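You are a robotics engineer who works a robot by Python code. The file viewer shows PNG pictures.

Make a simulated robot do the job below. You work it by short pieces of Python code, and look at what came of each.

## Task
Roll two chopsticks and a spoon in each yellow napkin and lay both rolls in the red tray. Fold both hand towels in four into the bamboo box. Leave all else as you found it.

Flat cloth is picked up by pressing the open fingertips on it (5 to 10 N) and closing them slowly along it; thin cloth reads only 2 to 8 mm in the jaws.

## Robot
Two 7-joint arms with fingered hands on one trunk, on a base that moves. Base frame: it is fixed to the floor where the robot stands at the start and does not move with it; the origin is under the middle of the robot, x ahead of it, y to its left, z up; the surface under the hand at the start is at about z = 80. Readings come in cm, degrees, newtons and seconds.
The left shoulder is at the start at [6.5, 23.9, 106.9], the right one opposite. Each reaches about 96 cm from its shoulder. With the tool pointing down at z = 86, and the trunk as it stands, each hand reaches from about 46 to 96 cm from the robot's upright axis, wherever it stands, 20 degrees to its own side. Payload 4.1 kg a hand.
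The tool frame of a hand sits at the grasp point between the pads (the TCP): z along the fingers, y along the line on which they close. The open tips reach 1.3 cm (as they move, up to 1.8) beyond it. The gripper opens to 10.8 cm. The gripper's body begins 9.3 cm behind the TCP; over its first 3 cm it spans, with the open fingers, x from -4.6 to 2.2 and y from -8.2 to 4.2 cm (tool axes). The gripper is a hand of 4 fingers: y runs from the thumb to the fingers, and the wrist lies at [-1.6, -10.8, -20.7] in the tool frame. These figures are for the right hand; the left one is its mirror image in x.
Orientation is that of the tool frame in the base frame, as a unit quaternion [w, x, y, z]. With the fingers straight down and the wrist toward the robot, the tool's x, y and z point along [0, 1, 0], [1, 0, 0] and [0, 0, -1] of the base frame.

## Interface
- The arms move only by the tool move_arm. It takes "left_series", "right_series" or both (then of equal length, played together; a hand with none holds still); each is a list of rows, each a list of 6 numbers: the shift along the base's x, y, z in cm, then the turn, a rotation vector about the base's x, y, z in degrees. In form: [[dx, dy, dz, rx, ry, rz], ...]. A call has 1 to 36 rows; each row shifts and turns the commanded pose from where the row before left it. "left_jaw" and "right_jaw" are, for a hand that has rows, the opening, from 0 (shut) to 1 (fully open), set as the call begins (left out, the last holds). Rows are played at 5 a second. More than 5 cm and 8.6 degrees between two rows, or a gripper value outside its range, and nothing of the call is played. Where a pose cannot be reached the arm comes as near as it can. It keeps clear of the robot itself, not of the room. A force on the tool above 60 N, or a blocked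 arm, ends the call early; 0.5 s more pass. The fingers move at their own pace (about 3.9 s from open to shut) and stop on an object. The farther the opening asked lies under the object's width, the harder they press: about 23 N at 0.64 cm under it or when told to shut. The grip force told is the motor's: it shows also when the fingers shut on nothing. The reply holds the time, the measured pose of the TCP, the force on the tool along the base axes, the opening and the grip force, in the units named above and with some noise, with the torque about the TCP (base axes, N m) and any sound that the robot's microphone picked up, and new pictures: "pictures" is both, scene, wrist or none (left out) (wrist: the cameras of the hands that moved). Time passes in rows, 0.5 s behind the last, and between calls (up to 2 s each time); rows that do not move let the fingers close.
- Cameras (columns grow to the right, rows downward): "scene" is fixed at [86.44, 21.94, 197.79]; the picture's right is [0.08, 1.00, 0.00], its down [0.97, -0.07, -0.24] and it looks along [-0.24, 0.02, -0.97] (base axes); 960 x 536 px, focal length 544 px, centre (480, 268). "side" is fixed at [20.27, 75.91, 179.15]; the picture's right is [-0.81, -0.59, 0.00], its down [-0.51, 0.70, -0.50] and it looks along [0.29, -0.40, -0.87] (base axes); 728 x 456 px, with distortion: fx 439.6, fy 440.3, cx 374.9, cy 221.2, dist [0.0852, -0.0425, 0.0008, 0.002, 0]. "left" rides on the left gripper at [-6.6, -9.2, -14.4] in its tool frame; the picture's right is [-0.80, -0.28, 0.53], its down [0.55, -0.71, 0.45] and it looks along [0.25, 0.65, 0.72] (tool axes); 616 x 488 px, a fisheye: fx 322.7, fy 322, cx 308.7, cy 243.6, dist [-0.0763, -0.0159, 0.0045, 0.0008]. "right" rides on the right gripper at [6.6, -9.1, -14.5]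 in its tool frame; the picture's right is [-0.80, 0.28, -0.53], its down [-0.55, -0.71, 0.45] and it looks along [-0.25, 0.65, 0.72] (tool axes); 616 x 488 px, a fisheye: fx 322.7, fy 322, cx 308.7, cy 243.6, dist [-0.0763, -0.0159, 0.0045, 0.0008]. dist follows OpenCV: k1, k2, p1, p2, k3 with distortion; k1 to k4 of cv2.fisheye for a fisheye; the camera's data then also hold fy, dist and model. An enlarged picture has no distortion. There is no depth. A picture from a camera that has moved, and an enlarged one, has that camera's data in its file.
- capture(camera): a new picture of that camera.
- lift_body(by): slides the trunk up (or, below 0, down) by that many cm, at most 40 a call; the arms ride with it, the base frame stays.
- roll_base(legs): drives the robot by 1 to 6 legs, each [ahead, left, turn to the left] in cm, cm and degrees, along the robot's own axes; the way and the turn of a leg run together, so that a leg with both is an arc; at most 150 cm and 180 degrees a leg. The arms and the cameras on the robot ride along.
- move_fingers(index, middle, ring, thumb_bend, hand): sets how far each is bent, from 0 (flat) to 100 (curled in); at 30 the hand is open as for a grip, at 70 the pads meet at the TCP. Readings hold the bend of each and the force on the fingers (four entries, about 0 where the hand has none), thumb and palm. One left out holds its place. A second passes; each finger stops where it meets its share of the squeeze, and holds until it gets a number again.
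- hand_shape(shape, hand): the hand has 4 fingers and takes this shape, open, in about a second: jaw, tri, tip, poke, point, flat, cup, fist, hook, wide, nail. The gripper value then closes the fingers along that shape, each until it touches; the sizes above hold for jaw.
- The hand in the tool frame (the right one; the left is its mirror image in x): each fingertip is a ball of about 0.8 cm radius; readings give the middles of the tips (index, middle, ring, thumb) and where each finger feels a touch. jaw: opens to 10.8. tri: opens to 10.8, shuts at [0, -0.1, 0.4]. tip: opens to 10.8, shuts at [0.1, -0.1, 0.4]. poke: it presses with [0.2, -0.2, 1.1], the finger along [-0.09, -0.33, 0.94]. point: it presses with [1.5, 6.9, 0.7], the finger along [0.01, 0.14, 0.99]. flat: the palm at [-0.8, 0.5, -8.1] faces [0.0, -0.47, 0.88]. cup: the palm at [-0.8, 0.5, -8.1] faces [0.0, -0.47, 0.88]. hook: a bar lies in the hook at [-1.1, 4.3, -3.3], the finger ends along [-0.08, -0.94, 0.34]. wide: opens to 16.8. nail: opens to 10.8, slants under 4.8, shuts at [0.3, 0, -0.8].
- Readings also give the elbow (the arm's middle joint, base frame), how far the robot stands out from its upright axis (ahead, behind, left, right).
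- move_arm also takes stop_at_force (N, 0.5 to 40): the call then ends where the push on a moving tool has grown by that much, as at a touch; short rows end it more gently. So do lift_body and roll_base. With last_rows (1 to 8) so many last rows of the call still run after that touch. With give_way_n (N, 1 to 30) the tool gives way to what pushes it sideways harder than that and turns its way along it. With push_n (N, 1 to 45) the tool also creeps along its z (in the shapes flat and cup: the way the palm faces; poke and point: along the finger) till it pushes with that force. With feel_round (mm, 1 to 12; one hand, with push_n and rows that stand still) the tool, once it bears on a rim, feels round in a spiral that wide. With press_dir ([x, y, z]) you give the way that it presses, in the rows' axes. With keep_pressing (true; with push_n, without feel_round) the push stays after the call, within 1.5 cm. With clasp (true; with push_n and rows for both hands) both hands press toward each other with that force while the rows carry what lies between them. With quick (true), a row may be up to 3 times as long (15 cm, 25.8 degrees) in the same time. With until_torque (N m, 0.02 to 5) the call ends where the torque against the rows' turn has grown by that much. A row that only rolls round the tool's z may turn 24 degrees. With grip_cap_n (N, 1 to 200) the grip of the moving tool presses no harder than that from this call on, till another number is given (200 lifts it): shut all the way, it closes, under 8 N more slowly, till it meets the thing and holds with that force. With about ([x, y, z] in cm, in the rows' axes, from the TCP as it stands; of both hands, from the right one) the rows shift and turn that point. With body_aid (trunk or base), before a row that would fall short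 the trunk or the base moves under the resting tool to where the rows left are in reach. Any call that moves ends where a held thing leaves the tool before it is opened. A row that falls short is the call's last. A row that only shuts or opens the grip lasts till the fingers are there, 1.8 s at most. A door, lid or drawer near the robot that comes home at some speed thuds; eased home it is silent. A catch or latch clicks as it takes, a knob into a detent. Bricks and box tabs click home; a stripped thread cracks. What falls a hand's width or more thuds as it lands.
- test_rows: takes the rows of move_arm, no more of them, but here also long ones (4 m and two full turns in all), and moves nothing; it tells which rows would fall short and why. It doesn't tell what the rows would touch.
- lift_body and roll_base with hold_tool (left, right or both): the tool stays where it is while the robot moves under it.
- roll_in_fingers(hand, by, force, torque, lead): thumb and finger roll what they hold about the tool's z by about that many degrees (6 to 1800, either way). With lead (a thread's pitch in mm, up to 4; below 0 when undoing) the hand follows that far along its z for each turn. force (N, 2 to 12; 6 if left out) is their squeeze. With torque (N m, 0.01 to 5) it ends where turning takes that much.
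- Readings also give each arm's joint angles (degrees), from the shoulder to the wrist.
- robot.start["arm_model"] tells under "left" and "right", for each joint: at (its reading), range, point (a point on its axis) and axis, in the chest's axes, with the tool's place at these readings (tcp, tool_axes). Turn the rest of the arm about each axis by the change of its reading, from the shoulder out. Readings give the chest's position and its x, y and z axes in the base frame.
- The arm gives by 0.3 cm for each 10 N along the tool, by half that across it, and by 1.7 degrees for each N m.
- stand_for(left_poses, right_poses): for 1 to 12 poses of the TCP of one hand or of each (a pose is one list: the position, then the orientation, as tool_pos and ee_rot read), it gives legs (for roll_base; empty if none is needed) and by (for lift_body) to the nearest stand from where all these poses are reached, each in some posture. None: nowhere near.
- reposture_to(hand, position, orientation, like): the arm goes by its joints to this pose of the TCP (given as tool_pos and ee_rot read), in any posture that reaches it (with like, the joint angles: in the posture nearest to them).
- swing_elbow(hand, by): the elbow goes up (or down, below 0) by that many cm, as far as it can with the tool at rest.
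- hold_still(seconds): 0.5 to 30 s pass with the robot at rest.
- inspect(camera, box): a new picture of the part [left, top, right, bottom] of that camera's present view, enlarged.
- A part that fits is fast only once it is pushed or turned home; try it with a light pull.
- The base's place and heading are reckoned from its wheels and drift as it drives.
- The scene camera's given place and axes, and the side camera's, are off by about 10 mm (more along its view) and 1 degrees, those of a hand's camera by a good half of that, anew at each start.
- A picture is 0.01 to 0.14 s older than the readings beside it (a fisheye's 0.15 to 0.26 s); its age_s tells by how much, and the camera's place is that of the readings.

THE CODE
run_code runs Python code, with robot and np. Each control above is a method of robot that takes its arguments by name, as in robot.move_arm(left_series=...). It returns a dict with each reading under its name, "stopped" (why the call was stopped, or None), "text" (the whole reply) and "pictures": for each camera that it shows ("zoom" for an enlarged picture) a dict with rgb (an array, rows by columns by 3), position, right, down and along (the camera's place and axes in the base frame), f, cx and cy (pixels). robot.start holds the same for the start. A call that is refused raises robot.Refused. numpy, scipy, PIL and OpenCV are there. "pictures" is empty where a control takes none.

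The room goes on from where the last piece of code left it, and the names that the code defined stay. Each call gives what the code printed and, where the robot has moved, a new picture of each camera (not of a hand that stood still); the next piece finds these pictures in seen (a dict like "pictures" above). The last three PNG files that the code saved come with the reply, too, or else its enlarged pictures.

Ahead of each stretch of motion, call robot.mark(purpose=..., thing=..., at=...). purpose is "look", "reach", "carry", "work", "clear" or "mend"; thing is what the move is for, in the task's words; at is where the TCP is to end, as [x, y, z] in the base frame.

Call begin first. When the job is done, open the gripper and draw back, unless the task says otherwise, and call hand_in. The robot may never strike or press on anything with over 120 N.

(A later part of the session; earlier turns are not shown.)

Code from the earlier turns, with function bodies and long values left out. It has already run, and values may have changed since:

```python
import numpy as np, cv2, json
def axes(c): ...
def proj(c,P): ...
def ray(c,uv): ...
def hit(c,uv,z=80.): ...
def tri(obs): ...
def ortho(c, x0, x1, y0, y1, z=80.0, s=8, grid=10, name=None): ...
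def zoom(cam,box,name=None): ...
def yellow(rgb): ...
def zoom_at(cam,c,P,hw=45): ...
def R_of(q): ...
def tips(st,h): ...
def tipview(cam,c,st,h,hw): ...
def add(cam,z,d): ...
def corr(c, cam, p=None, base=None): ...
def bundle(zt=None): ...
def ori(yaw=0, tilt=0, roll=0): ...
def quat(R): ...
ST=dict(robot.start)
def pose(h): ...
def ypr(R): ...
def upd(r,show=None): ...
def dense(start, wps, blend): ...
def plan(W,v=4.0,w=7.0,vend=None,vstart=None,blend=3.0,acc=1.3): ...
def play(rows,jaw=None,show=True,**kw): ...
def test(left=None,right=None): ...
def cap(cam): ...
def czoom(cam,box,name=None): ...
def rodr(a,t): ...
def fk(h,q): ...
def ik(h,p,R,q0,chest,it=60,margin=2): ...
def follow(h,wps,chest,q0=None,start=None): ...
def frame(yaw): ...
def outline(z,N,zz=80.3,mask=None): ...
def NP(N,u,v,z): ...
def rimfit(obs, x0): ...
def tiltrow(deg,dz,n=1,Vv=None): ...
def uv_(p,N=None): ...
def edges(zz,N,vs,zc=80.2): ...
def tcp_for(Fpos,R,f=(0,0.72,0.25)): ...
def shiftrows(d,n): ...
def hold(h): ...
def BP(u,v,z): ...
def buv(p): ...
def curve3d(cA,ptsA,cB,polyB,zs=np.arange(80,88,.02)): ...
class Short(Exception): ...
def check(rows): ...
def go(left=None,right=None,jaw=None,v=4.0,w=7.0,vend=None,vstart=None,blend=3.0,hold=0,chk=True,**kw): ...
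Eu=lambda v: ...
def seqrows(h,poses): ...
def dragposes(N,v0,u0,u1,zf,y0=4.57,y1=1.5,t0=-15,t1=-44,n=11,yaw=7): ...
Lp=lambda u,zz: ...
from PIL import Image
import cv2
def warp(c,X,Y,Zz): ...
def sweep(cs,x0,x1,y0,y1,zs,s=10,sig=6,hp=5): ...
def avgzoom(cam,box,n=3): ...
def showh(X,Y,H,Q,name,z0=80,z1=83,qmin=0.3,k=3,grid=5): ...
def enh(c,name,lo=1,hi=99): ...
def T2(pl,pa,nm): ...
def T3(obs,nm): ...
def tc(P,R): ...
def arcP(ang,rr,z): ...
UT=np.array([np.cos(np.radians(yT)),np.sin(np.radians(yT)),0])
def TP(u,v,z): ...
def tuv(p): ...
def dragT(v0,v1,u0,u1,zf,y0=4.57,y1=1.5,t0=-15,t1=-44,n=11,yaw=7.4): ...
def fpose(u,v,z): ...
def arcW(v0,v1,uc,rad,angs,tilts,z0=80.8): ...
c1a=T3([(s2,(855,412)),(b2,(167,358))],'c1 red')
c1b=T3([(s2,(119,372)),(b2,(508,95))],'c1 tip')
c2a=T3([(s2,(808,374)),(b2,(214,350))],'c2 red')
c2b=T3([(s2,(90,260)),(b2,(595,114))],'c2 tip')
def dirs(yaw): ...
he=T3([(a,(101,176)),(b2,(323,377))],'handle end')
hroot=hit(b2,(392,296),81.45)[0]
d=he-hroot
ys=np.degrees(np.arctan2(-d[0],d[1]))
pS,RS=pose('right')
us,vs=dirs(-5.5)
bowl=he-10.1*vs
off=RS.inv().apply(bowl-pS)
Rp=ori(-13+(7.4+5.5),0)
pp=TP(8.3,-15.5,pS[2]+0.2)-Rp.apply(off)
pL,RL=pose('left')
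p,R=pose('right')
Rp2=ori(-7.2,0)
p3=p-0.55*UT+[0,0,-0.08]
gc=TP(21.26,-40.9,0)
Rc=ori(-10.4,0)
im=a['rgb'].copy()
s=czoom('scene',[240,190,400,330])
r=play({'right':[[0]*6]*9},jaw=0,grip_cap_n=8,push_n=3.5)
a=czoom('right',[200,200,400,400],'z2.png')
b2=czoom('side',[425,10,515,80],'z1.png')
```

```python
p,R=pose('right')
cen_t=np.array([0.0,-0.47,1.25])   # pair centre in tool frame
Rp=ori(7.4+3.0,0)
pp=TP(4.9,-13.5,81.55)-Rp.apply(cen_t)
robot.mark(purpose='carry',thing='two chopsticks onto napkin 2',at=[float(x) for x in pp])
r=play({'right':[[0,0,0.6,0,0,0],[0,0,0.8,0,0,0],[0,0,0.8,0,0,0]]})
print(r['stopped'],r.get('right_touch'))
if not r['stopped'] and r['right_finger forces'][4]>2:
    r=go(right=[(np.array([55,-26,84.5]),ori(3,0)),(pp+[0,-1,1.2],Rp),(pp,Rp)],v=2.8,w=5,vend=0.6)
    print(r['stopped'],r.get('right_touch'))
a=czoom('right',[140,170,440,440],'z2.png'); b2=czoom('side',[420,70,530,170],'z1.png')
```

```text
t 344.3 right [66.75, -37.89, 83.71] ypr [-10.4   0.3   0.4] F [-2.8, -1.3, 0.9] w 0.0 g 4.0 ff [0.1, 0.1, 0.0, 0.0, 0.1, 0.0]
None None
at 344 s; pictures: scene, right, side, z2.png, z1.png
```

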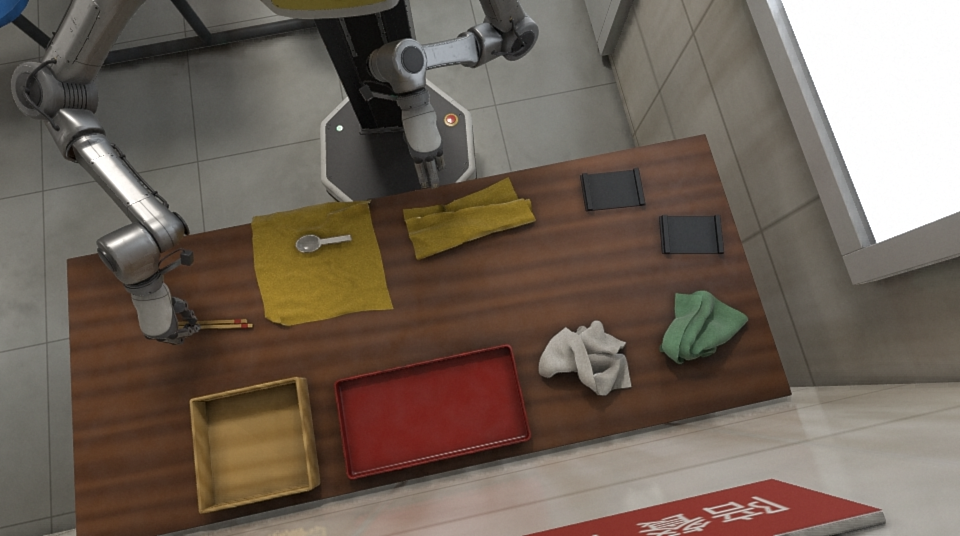

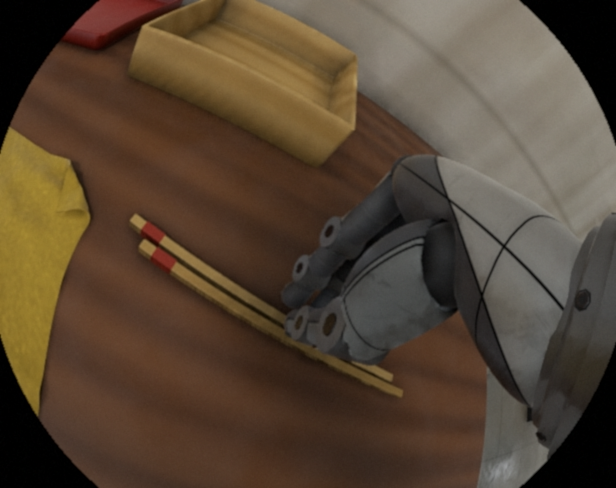

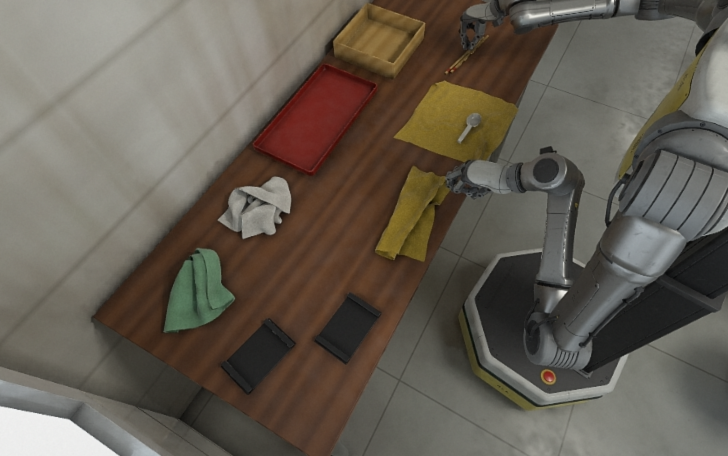

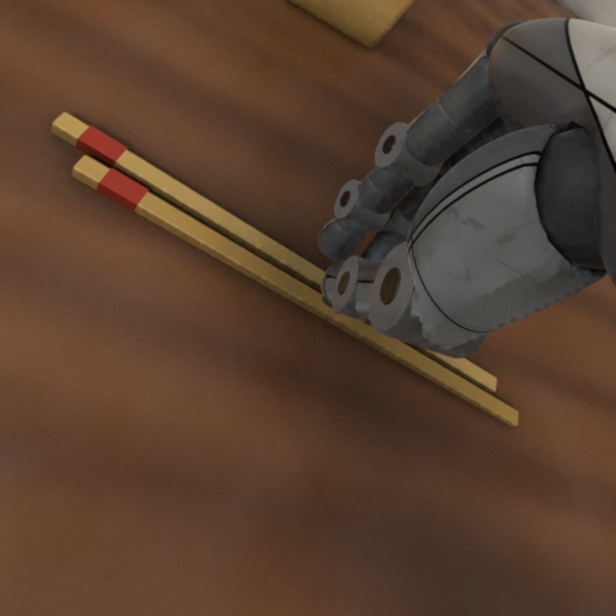

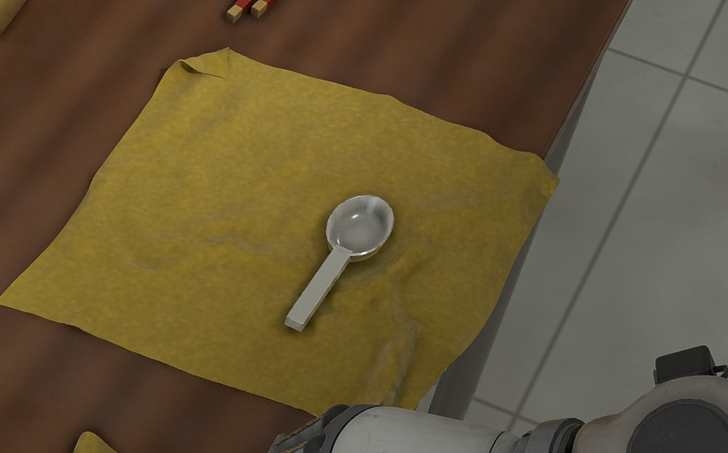

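```python
P=[hit(a,uv,80.72)[0] for uv in [(62,121),(494,381),(83,163),(516,416)]]
print(np.round(P,2))
cc=np.mean(P,0); d=(P[0]-P[1])+(P[2]-P[3]); yc=np.degrees(np.arctan2(-d[0],d[1])); print(cc,yc,'sep',((P[0]+P[1])/2-(P[2]+P[3])/2)@dirs(yc)[0])
robot.mark(purpose='mend',thing='two chopsticks: grip anew with the nails',at=[float(cc[0]),float(cc[1]),81.0])
r=upd(robot.hand_shape(shape='nail',hand='right'),['right'])
Rc=ori(yc,0); p,R=pose('right')
pt=cc-Rc.apply([0.3,0,0]); pt[2]=82.6
rows=seqrows('right',[(p+(pt-p)*a_,ori(-10.4+(yc+10.4)*a_,0)) for a_ in np.linspace(0.1,1,12)])
r=play({'right':rows},jaw=0.29)
print(r['right_fingertips'],np.round(tips(ST,'right'),2))
a=czoom('right',[200,200,400,400],'z2.png'); b2=czoom('side',[425,10,515,80],'z1.png')
```

```text
[[ 67.4  -26.25  80.72]
 [ 66.29 -47.77  80.72]
 [ 66.34 -27.71  80.72]
 [ 65.25 -49.27  80.72]]
[ 66.32 -37.75  80.72] -2.9234287237045034 sep 0.973151560706264
t 345.2 right [66.76, -37.89, 83.71] ypr [-10.4   0.3   0.4] F [-2.8, -1.4, 1.0] w 9.98 g 0.0 ff [0.1, 0.1, 0.0, 0.0, 0.0, 0.0]
t 348.4 right [66.38, -38.0, 82.63] ypr [-2.9  0.1 -0.1] F [0.0, -0.7, 1.9] w 3.19 g 0.0 ff [0.1, 0.0, 0.1, 0.0, 0.1, 0.1]
[[0.04, 2.33, -0.85], [-1.06, -0.36, -5.11], [-2.68, -0.72, -5.95], [-0.08, -2.31, -1.0]] [[ 68.7  -37.78  83.48]
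 [ 66.11 -39.08  87.74]
 [ 65.88 -40.72  88.58]
 [ 64.08 -38.26  83.63]]
at 348 s; pictures: scene, right, side, z2.png, z1.png
```

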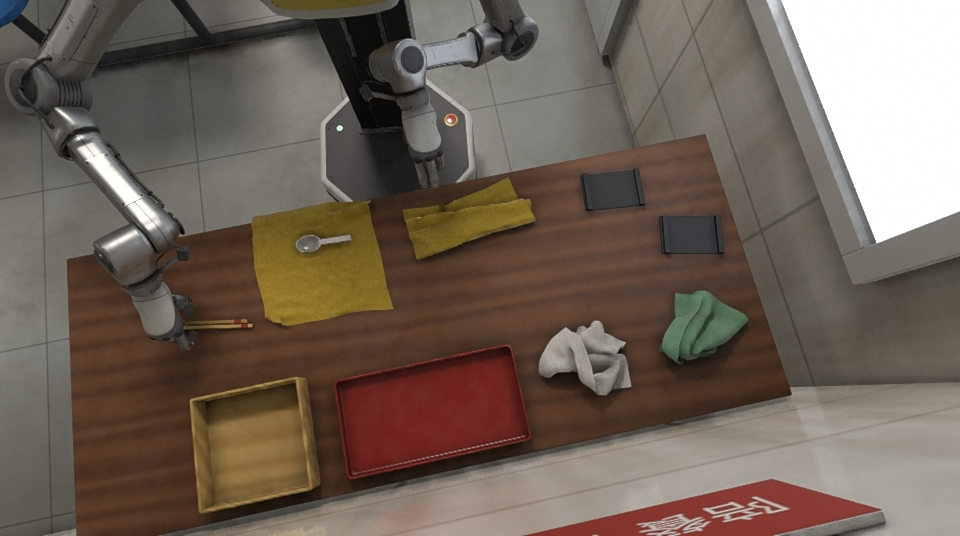

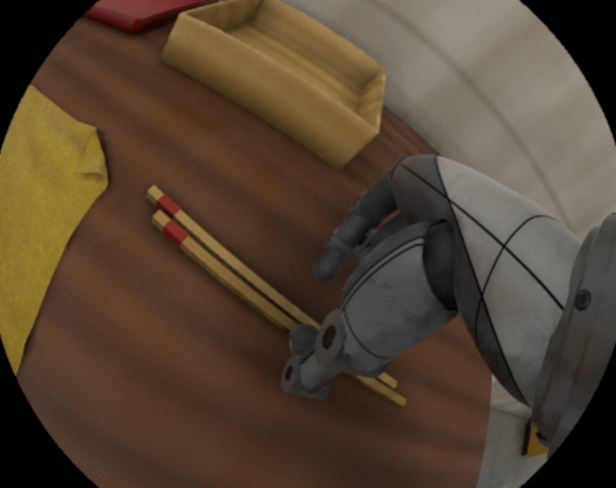

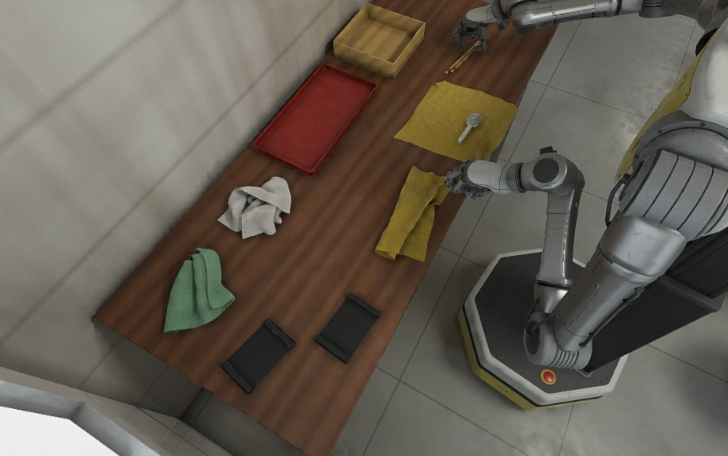

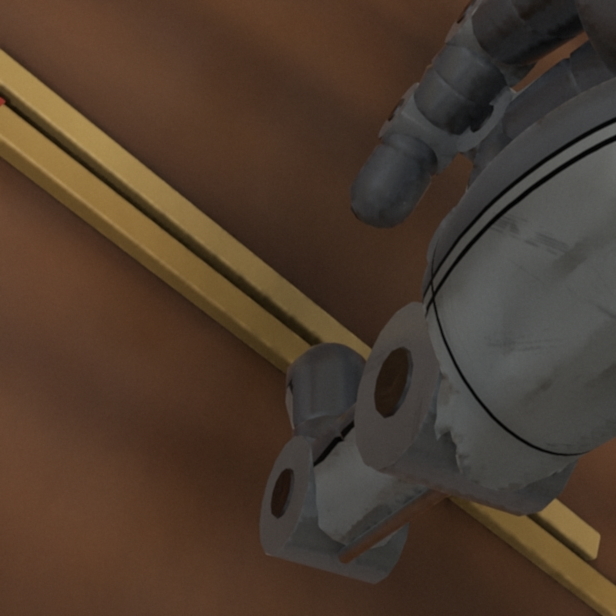

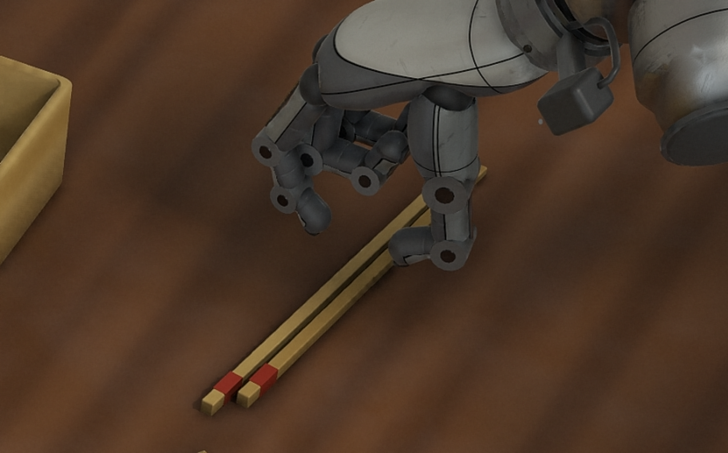

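```python
p,R=pose('right')
r=go(right=[(np.array([p[0]-0.05,p[1]+0.25,80.45]),Rc)],v=0.8,stop_at_force=5)
r=play({'right':[[0]*6]*4},push_n=3)
print(np.round(tips(ST,'right'),2),r.get('right_touch'))
r=play({'right':[[0]*6]*4},jaw=0,grip_cap_n=5,push_n=3)
print(np.round(tips(ST,'right'),2),r.get('right_touch'))
a=czoom('right',[220,220,400,400],'z2.png'); b2=czoom('side',[435,20,505,75],'z1.png')
```

```text
t 349.8 right [66.35, -37.7, 80.43] ypr [-2.9  0.1 -0.1] F [-3.0, -1.8, 0.9] w 3.19 g 0.1 ff [0.1, 0.0, 0.1, 0.0, 0.0, 0.0]
t 351.0 right [66.32, -37.75, 80.24] ypr [-2.9 -0.  -0.2] F [-4.1, -0.5, 1.8] w 3.19 g 0.0 ff [0.1, 0.0, 0.0, 0.1, 0.0, 0.1]
[[ 68.64 -37.53  81.09]
 [ 66.04 -38.82  85.35]
 [ 65.81 -40.46  86.2 ]
 [ 64.02 -38.01  81.24]] None
t 357.1 right [66.31, -37.7, 80.45] ypr [-2.9 -0.  -0.2] F [-3.6, -1.6, 3.3] w 0.75 g 5.1 ff [5.8, 0.0, 0.0, 0.0, 4.4, 0.0]
[[ 67.4  -37.37  81.11]
 [ 66.04 -38.6   86.57]
 [ 66.06 -40.43  87.32]
 [ 65.03 -37.69  81.41]] [[0.11, 0.68, -0.1], None, None, [-0.5, -0.75, -0.02]]
at 359 s; pictures: scene, right, side, z2.png, z1.png
```

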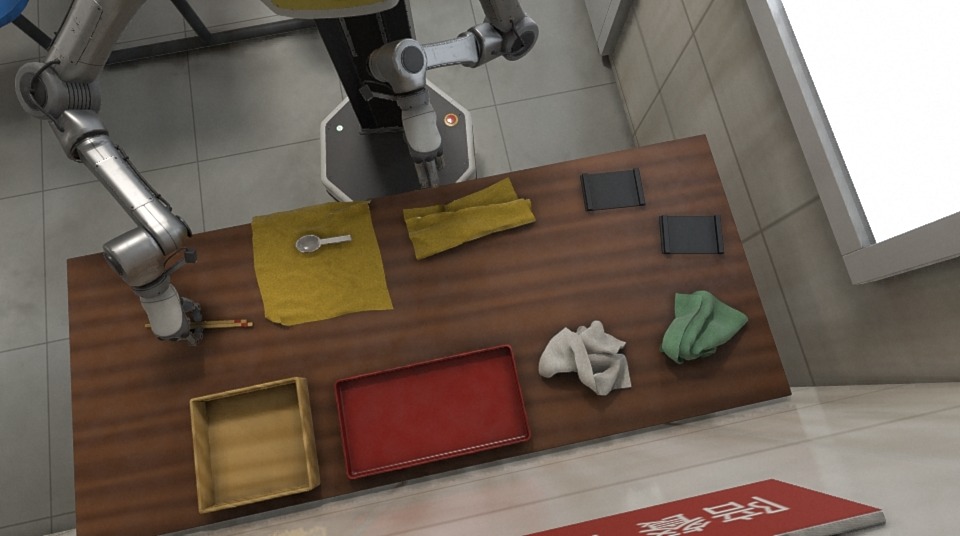

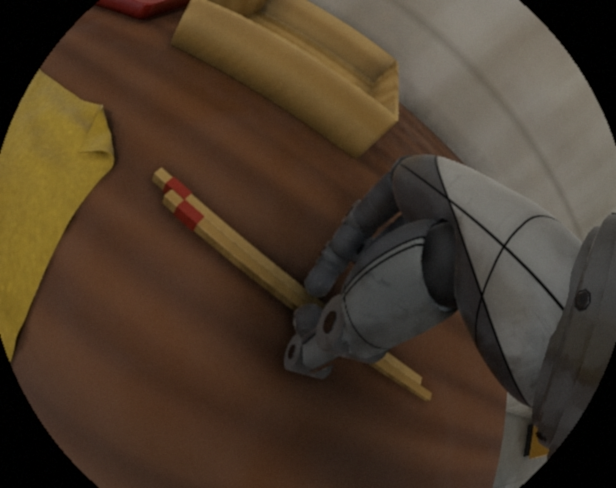

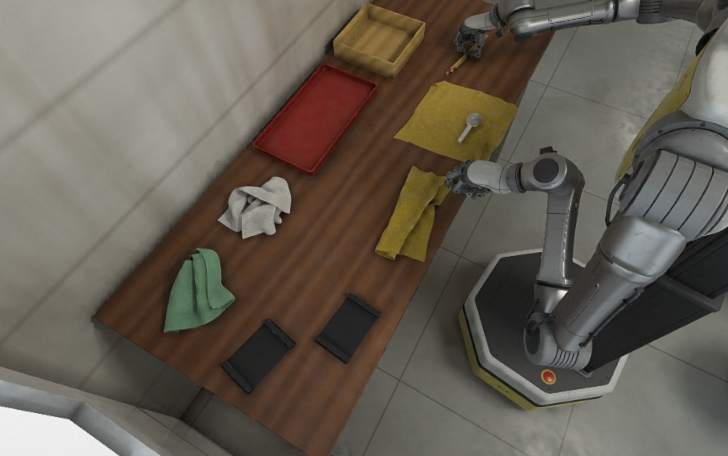

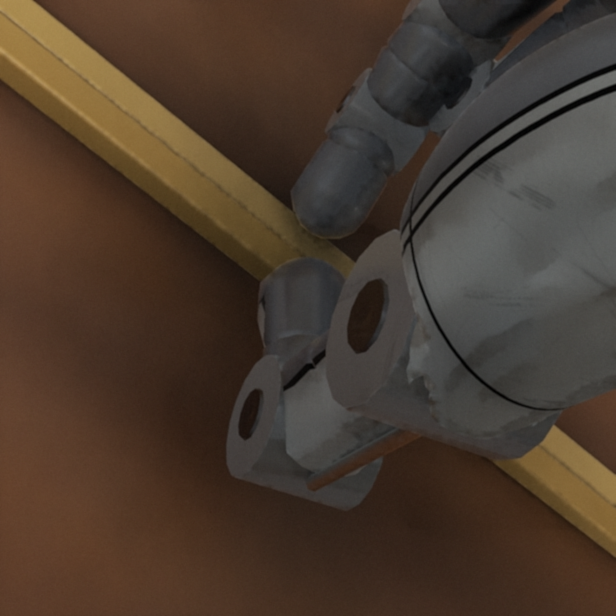

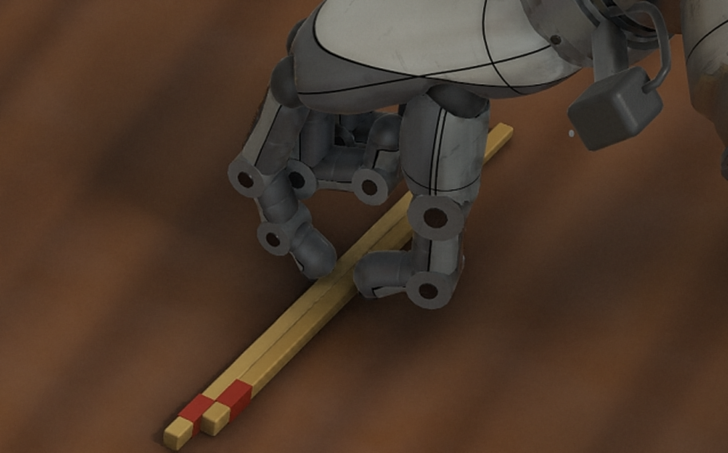

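```python
cen_t=np.array([-0.2,-0.03,0.08])
Rp=ori(7.4,0)
pp=TP(4.8,-13.5,81.75)-Rp.apply(cen_t)
robot.mark(purpose='carry',thing='two chopsticks onto napkin 2',at=[float(x) for x in pp])
r=play({'right':[[0,0,0.4,0,0,0],[0,0,0.7,0,0,0],[0,0,0.8,0,0,0]]})
print(r['stopped'],r.get('right_touch'))
if not r['stopped'] and r['right_finger forces'][4]>2:
    r=go(right=[(np.array([51.5,-27,82.9]),ori(5,0)),(pp+[0,-2,1.0],Rp),(pp,Rp)],v=2.4,w=5,vend=0.6)
    print(r['stopped'],r.get('right_touch'))
a=czoom('right',[140,170,440,440],'z2.png'); b2=czoom('side',[420,70,530,170],'z1.png')
```

```text
t 361.0 right [66.28, -37.74, 82.24] ypr [-2.9 -0.  -0.2] F [-2.6, 0.2, -0.5] w 0.72 g 4.5 ff [3.3, 0.1, 0.0, 0.1, 3.7, 0.0]
None [[-0.23, 0.83, -0.03], None, None, [-0.32, -0.57, -0.14]]
t 365.9 right [47.07, -12.69, 81.82] ypr [ 7.6 -0.4  0.1] F [0.1, 0.7, 0.2] w 0.61 g 5.1 ff [3.9, 0.1, 0.0, 0.0, 3.8, 0.0]
None [[-0.14, 0.64, -0.04], None, None, [-0.38, -0.51, -0.13]]
at 368 s; pictures: scene, right, side, z2.png, z1.png
```

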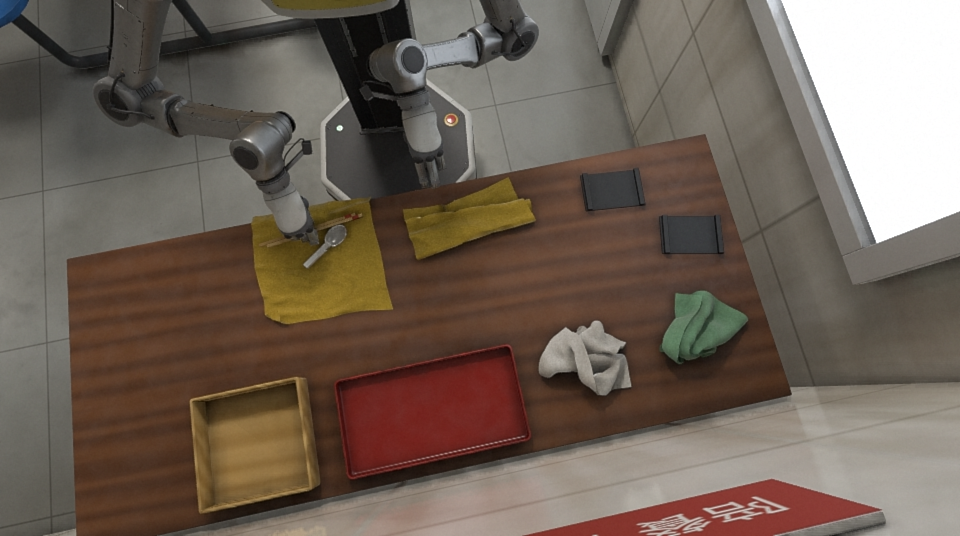

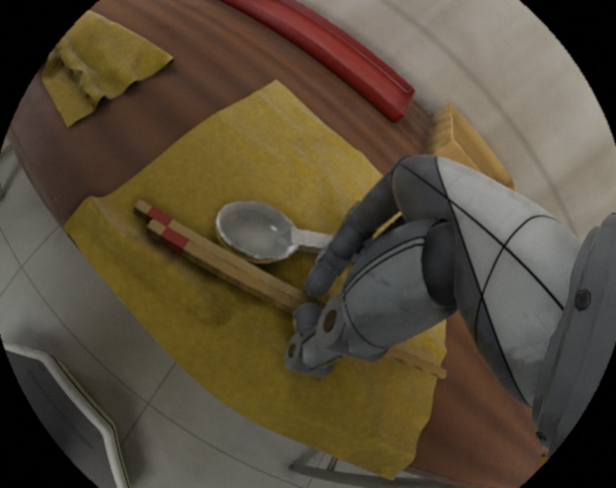

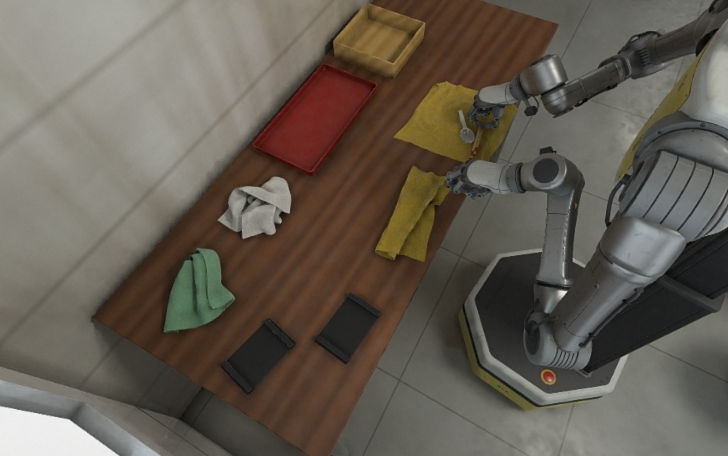

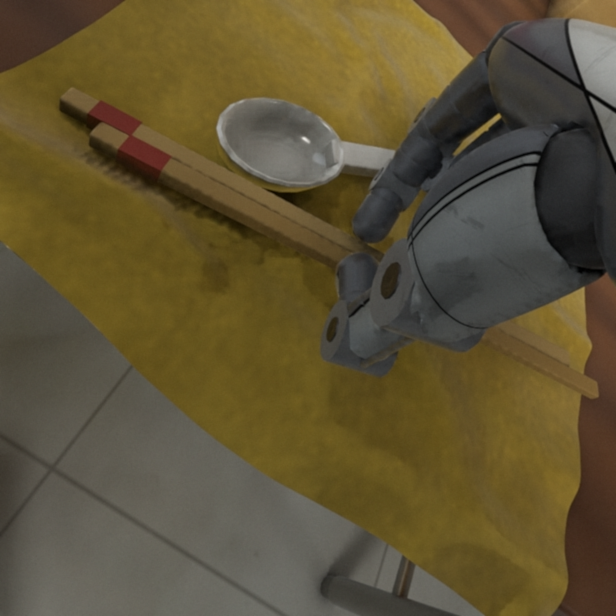

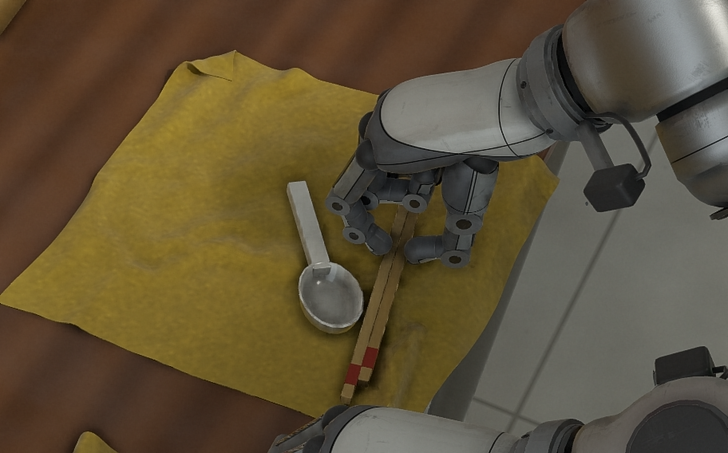

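```python
p,R=pose('right'); Rp2=ori(3.5,0)
p3=p+0.3*UT; p3[2]=80.95
r=go(right=[(p3,Rp2)],v=0.6,show=False)
r=play({'right':[[0]*6]*3+[[0,0,0.3,0,0,0],[0,0,0.9,0,0,0],[0,-0.5,1.4,0,0,0],[0.3,-1.5,1.2,0,0,0]]},jaw=0.2,grip_cap_n=12)
r=upd(robot.hand_shape(shape='tri',hand='right'),['right'])
b2=czoom('side',[420,70,530,170],'z1.png'); a=czoom('right',[120,200,400,460],'z2.png'); s=czoom('scene',[240,190,400,330]); ortho(s,36,70,-30,8,z=81.0,s=24,grid=5,name='o1.png')
```

```text
t 373.7 right [47.6, -14.67, 84.83] ypr [ 3.5  0.2 -0.2] F [-2.0, 1.1, -0.2] w 2.2 g 0.1 ff [0.0, 0.1, 0.0, 0.0, 0.0, 0.1]
t 374.6 right [47.6, -14.63, 84.81] ypr [ 3.5  0.2 -0.3] F [-1.9, 1.2, -0.2] w 10.24 g 0.1 ff [0.1, 0.0, 0.0, 0.0, 0.1, 0.0]
at 375 s; pictures: scene, right, side, z1.png, z2.png, o1.png
```

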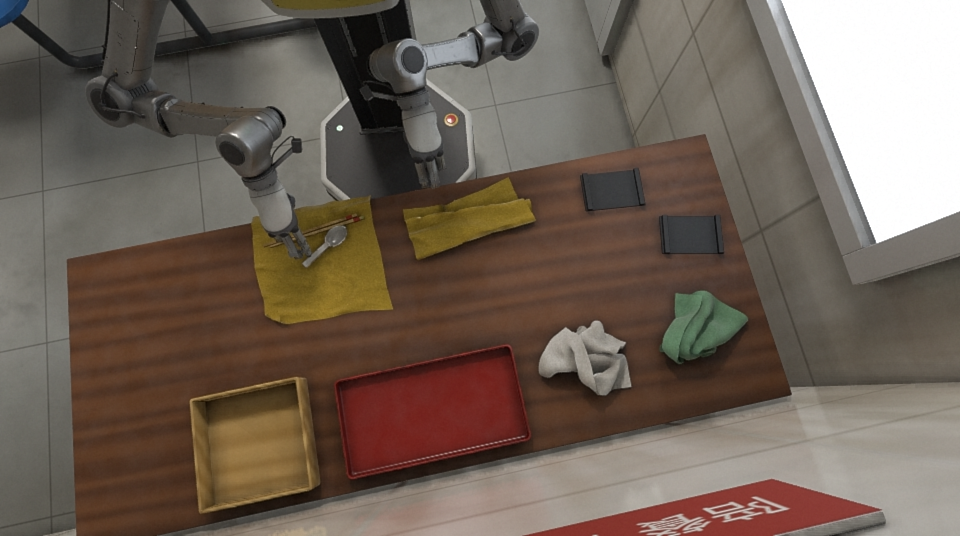

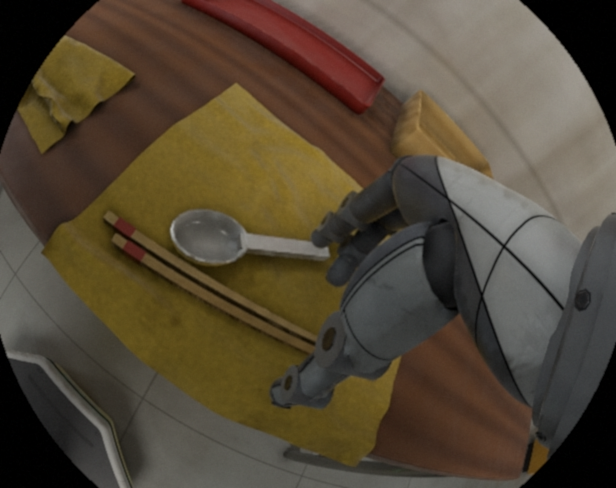

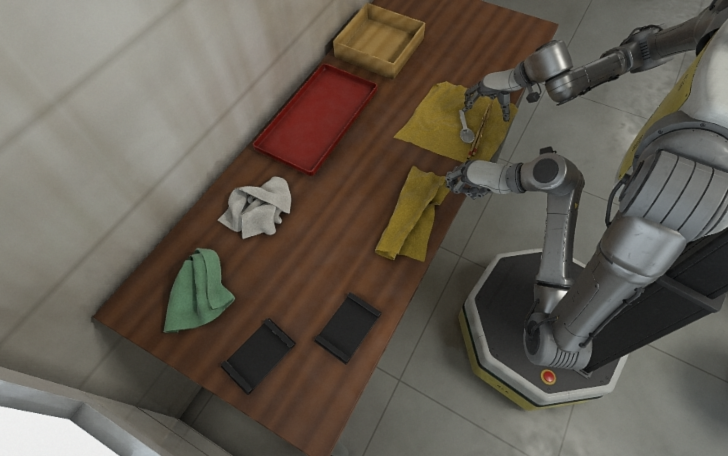

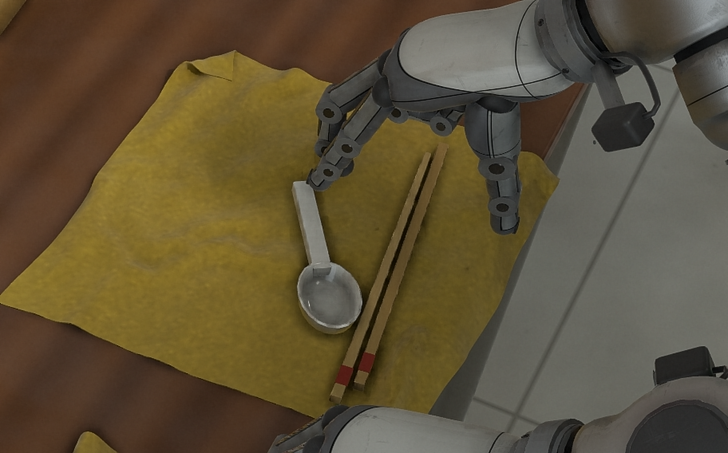

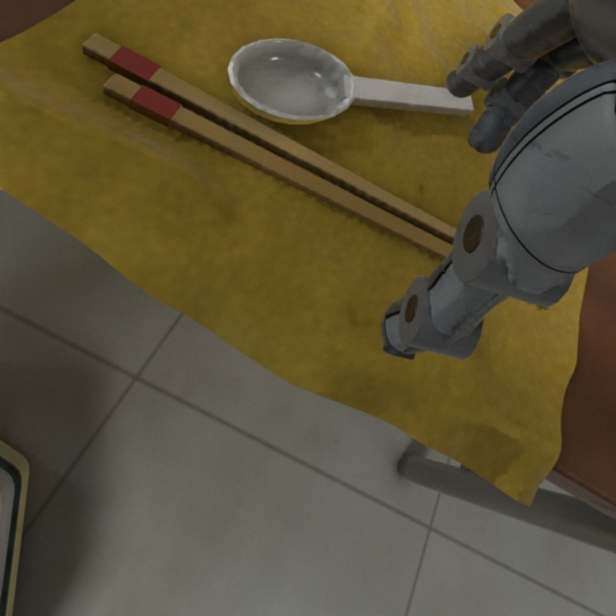

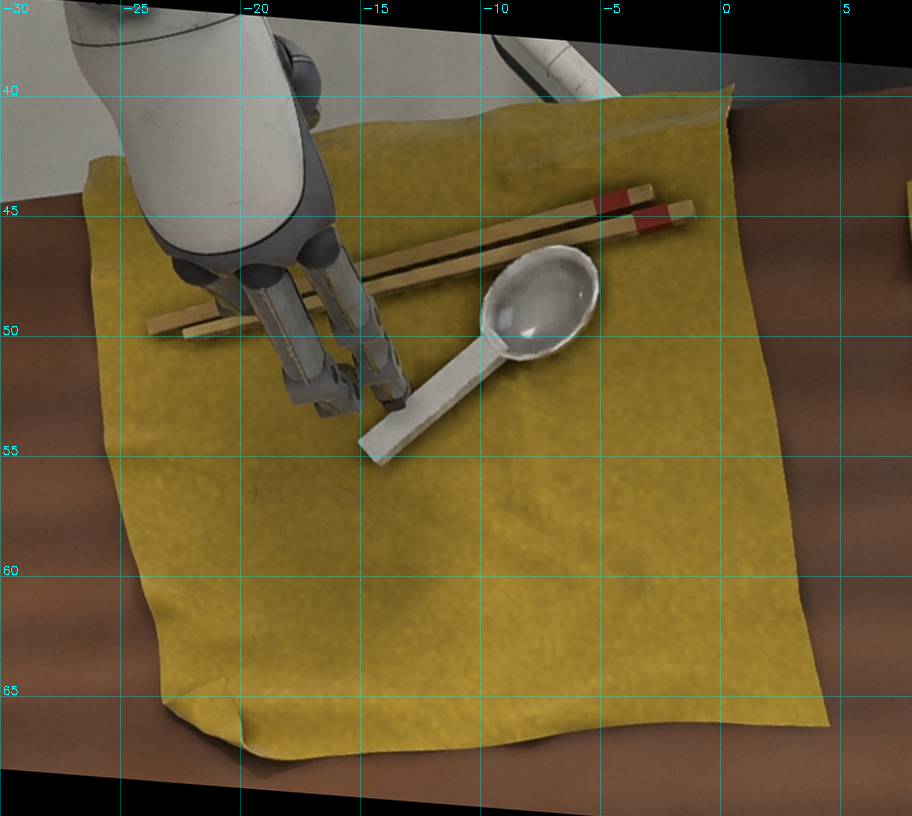

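```python
he=T3([(b2,(298,184)),(a,(470,100))],'handle end'); hr=T3([(b2,(320,262)),(a,(352,85))],'root'); bt=T3([(b2,(342,327)),(a,(232,68))],'bowl tip')
d=hr-he; ys=np.degrees(np.arctan2(-d[0],d[1])); print(ys)
gs=hr-2.6*d/np.linalg.norm(d); Rs=ori(ys-4,0); gs[2]=81.8
robot.mark(purpose='mend',thing='spoon: lay it alongside the chopsticks',at=[float(x) for x in gs])
pL,RL=pose('left')
r=go(right=[(gs+[0,0,3],Rs)],jaw=0.26,v=2.2,w=3.2,hold=1)
r=go(right=[(gs,Rs)],v=1.0,stop_at_force=6)
r=play({'right':[[0]*6]*3},jaw=0,grip_cap_n=8)
print(r.get('right_touch'))
a=czoom('right',[180,200,420,440],'z2.png'); b2=czoom('side',[420,70,530,170],'z1.png')
```

```text
handle end [ 55.21 -14.5   81.42] [0.05, 0.05]
root [50.56 -9.35 81.56] [0.04, 0.04]
bowl tip [46.85 -5.44 81.81] [0.1, 0.1]
42.079278478999605
t 377.4 right [52.39, -11.28, 84.75] ypr [38.2  0.1  0.5] F [0.1, -0.8, 0.0] w 2.9 g 0.1 ff [0.0, 0.1, 0.1, 0.0, 0.1, 0.0]
t 379.0 right [52.16, -11.28, 81.79] ypr [38.1 -0.2  0.1] F [-1.7, 0.4, 1.0] w 2.9 g 0.0 ff [0.1, 0.0, 0.1, 0.0, 0.1, 0.0]
t 381.1 right [52.18, -11.29, 81.82] ypr [38.1 -0.2  0.1] F [-1.7, 0.3, 1.2] w 0.49 g 8.0 ff [4.8, 2.7, 0.0, 0.0, 7.8, 0.0]
[[0.99, 0.21, 0.52], [-0.97, 0.37, 0.54], None, [0.03, -0.91, 0.46]]
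at 381 s; pictures: scene, right, side, z2.png, z1.png
```

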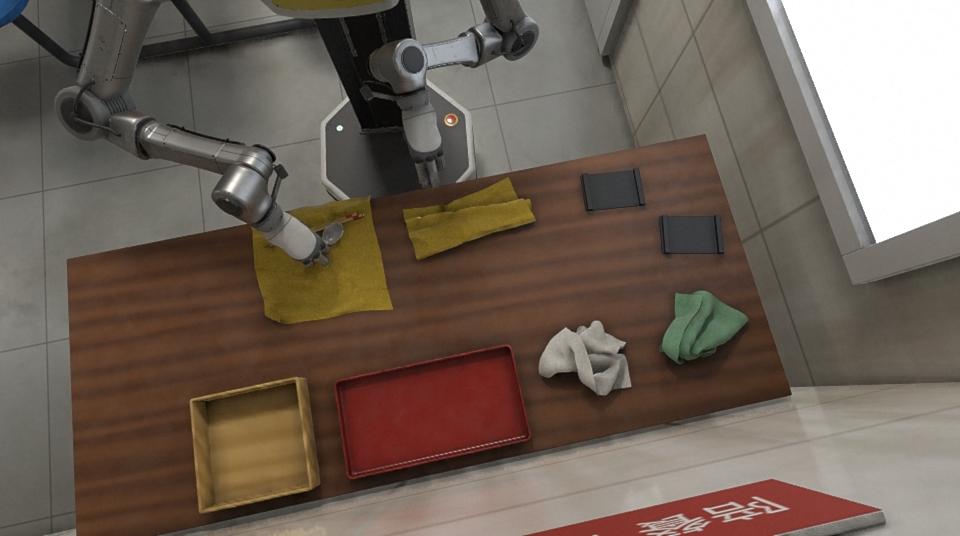

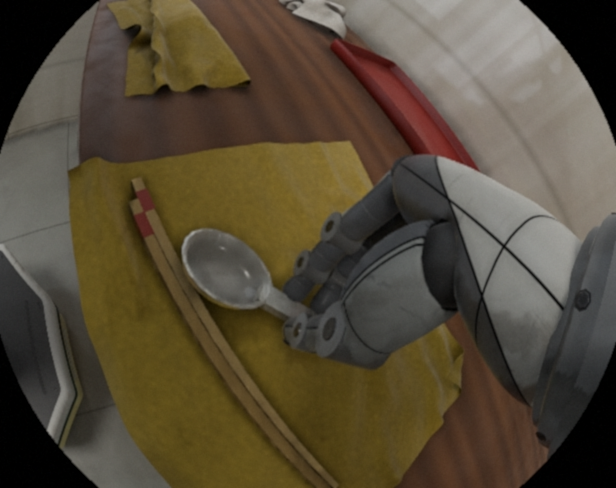

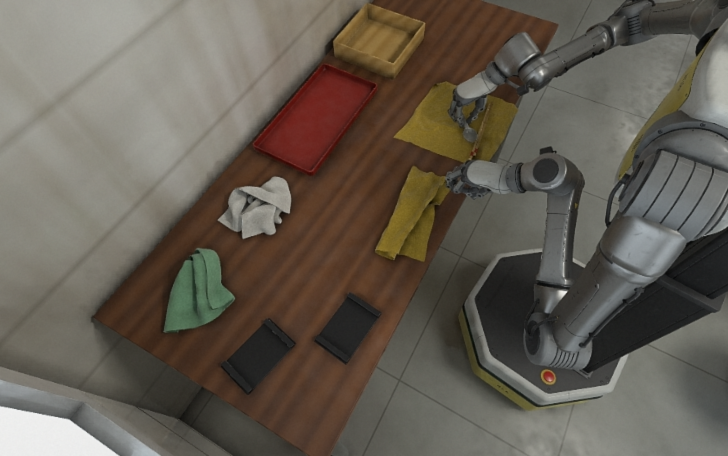

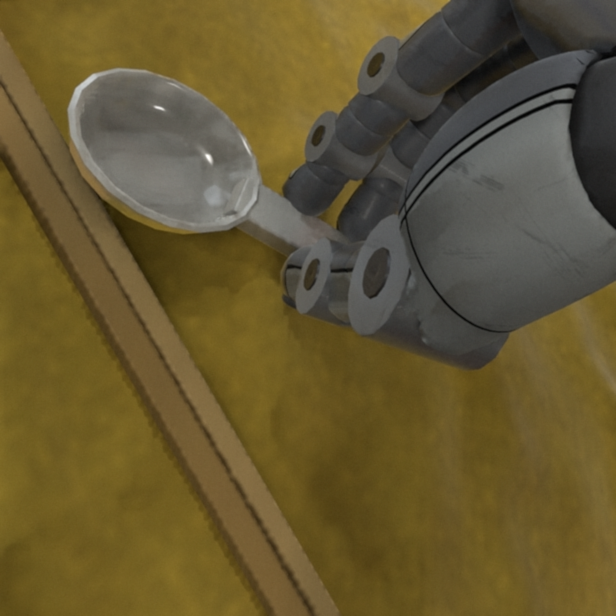

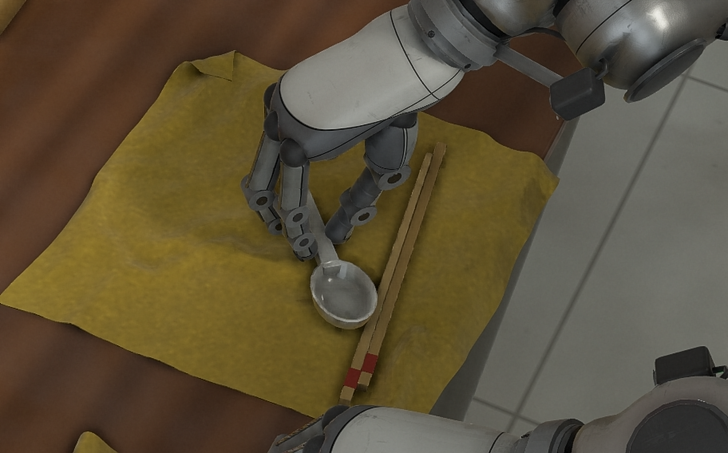

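```python
bc=hit(a,(163,150),81.75)[0]; hr=hit(a,(252,200),81.6)[0]; pS,RS=pose('right')
grip=pS+RS.apply([0,-0.3,0.5]); d=bc-grip; ys=np.degrees(np.arctan2(-d[0],d[1])); print(bc,hr,ys)
off=RS.inv().apply(np.r_[bc[:2]-pS[:2],0]); Rp=ori(38.1-(ys-13.5),0)
pp=TP(8.2,-11.3,pS[2]+0.3)-Rp.apply(off)
r=go(right=[(pS+[0.3,-0.8,0.9],ori(33,0)),(pp+[0,0,0.5],Rp),(pp,Rp)],v=1.5,w=6,vend=0.6,show=False)
r=play({'right':[[0]*6]*2+[[0,0,0.3,0,0,0],[0,0,0.9,0,0,0],[0,0,1.2,0,0,0]]},jaw=0.17,grip_cap_n=12)
# on to the napkin's near corners
def fpose(u,v,z,t=-15): R=ori(7.4,t); return (tcp_for(TP(u,v,z),R,(0,4.57,0.42)),R)
p,R=pose('right'); pL,RL=pose('left')
robot.mark(purpose='reach',thing='napkin 2: near corners',at=[float(x) for x in fpose(1.6,-25,83)[0]])
r=go(right=[(p+[-1,-2,2],ori(6,-3)),fpose(2.0,-25,86.0),fpose(1.6,-25,84)],left=[(pL+[0,-2,0],RL),fpose(1.6,1,86.5),fpose(1.6,-1.8,84.5)],jaw=0.72,v=3)
l=czoom('left',[230,200,450,420],'z1.png'); a=czoom('right',[170,200,390,420],'z2.png'); s=czoom('scene',[230,170,410,330]); ortho(s,36,70,-30,8,z=80.6,s=24,grid=5,name='o1.png')
```

```text
[47.85 -8.19 81.75] [49.95 -9.95 81.6 ] 51.20712535590629
t 385.5 right [51.68, -15.28, 84.52] ypr [ 0.5 -0.2 -0.2] F [-1.4, -0.5, 0.2] w 1.94 g 0.0 ff [0.0, 0.0, 0.0, 0.0, 0.0, 0.0]
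t 387.9 left [37.99, -2.78, 83.75] ypr [  7.5 -15.2   0.2] F [0.3, -0.8, 1.7] w 7.95 g 0.0 ff [0.1, 0.0, 0.1, 0.0, 0.0, 0.0]
t 387.9 right [40.9, -25.79, 83.21] ypr [  7.1 -14.9  -0. ] F [-1.1, -1.9, 3.2] w 8.09 g 0.1 ff [0.1, 0.0, 0.0, 0.0, 0.0, 0.1]
at 388 s; pictures: scene, right, left, side, z1.png, z2.png, o1.png
```

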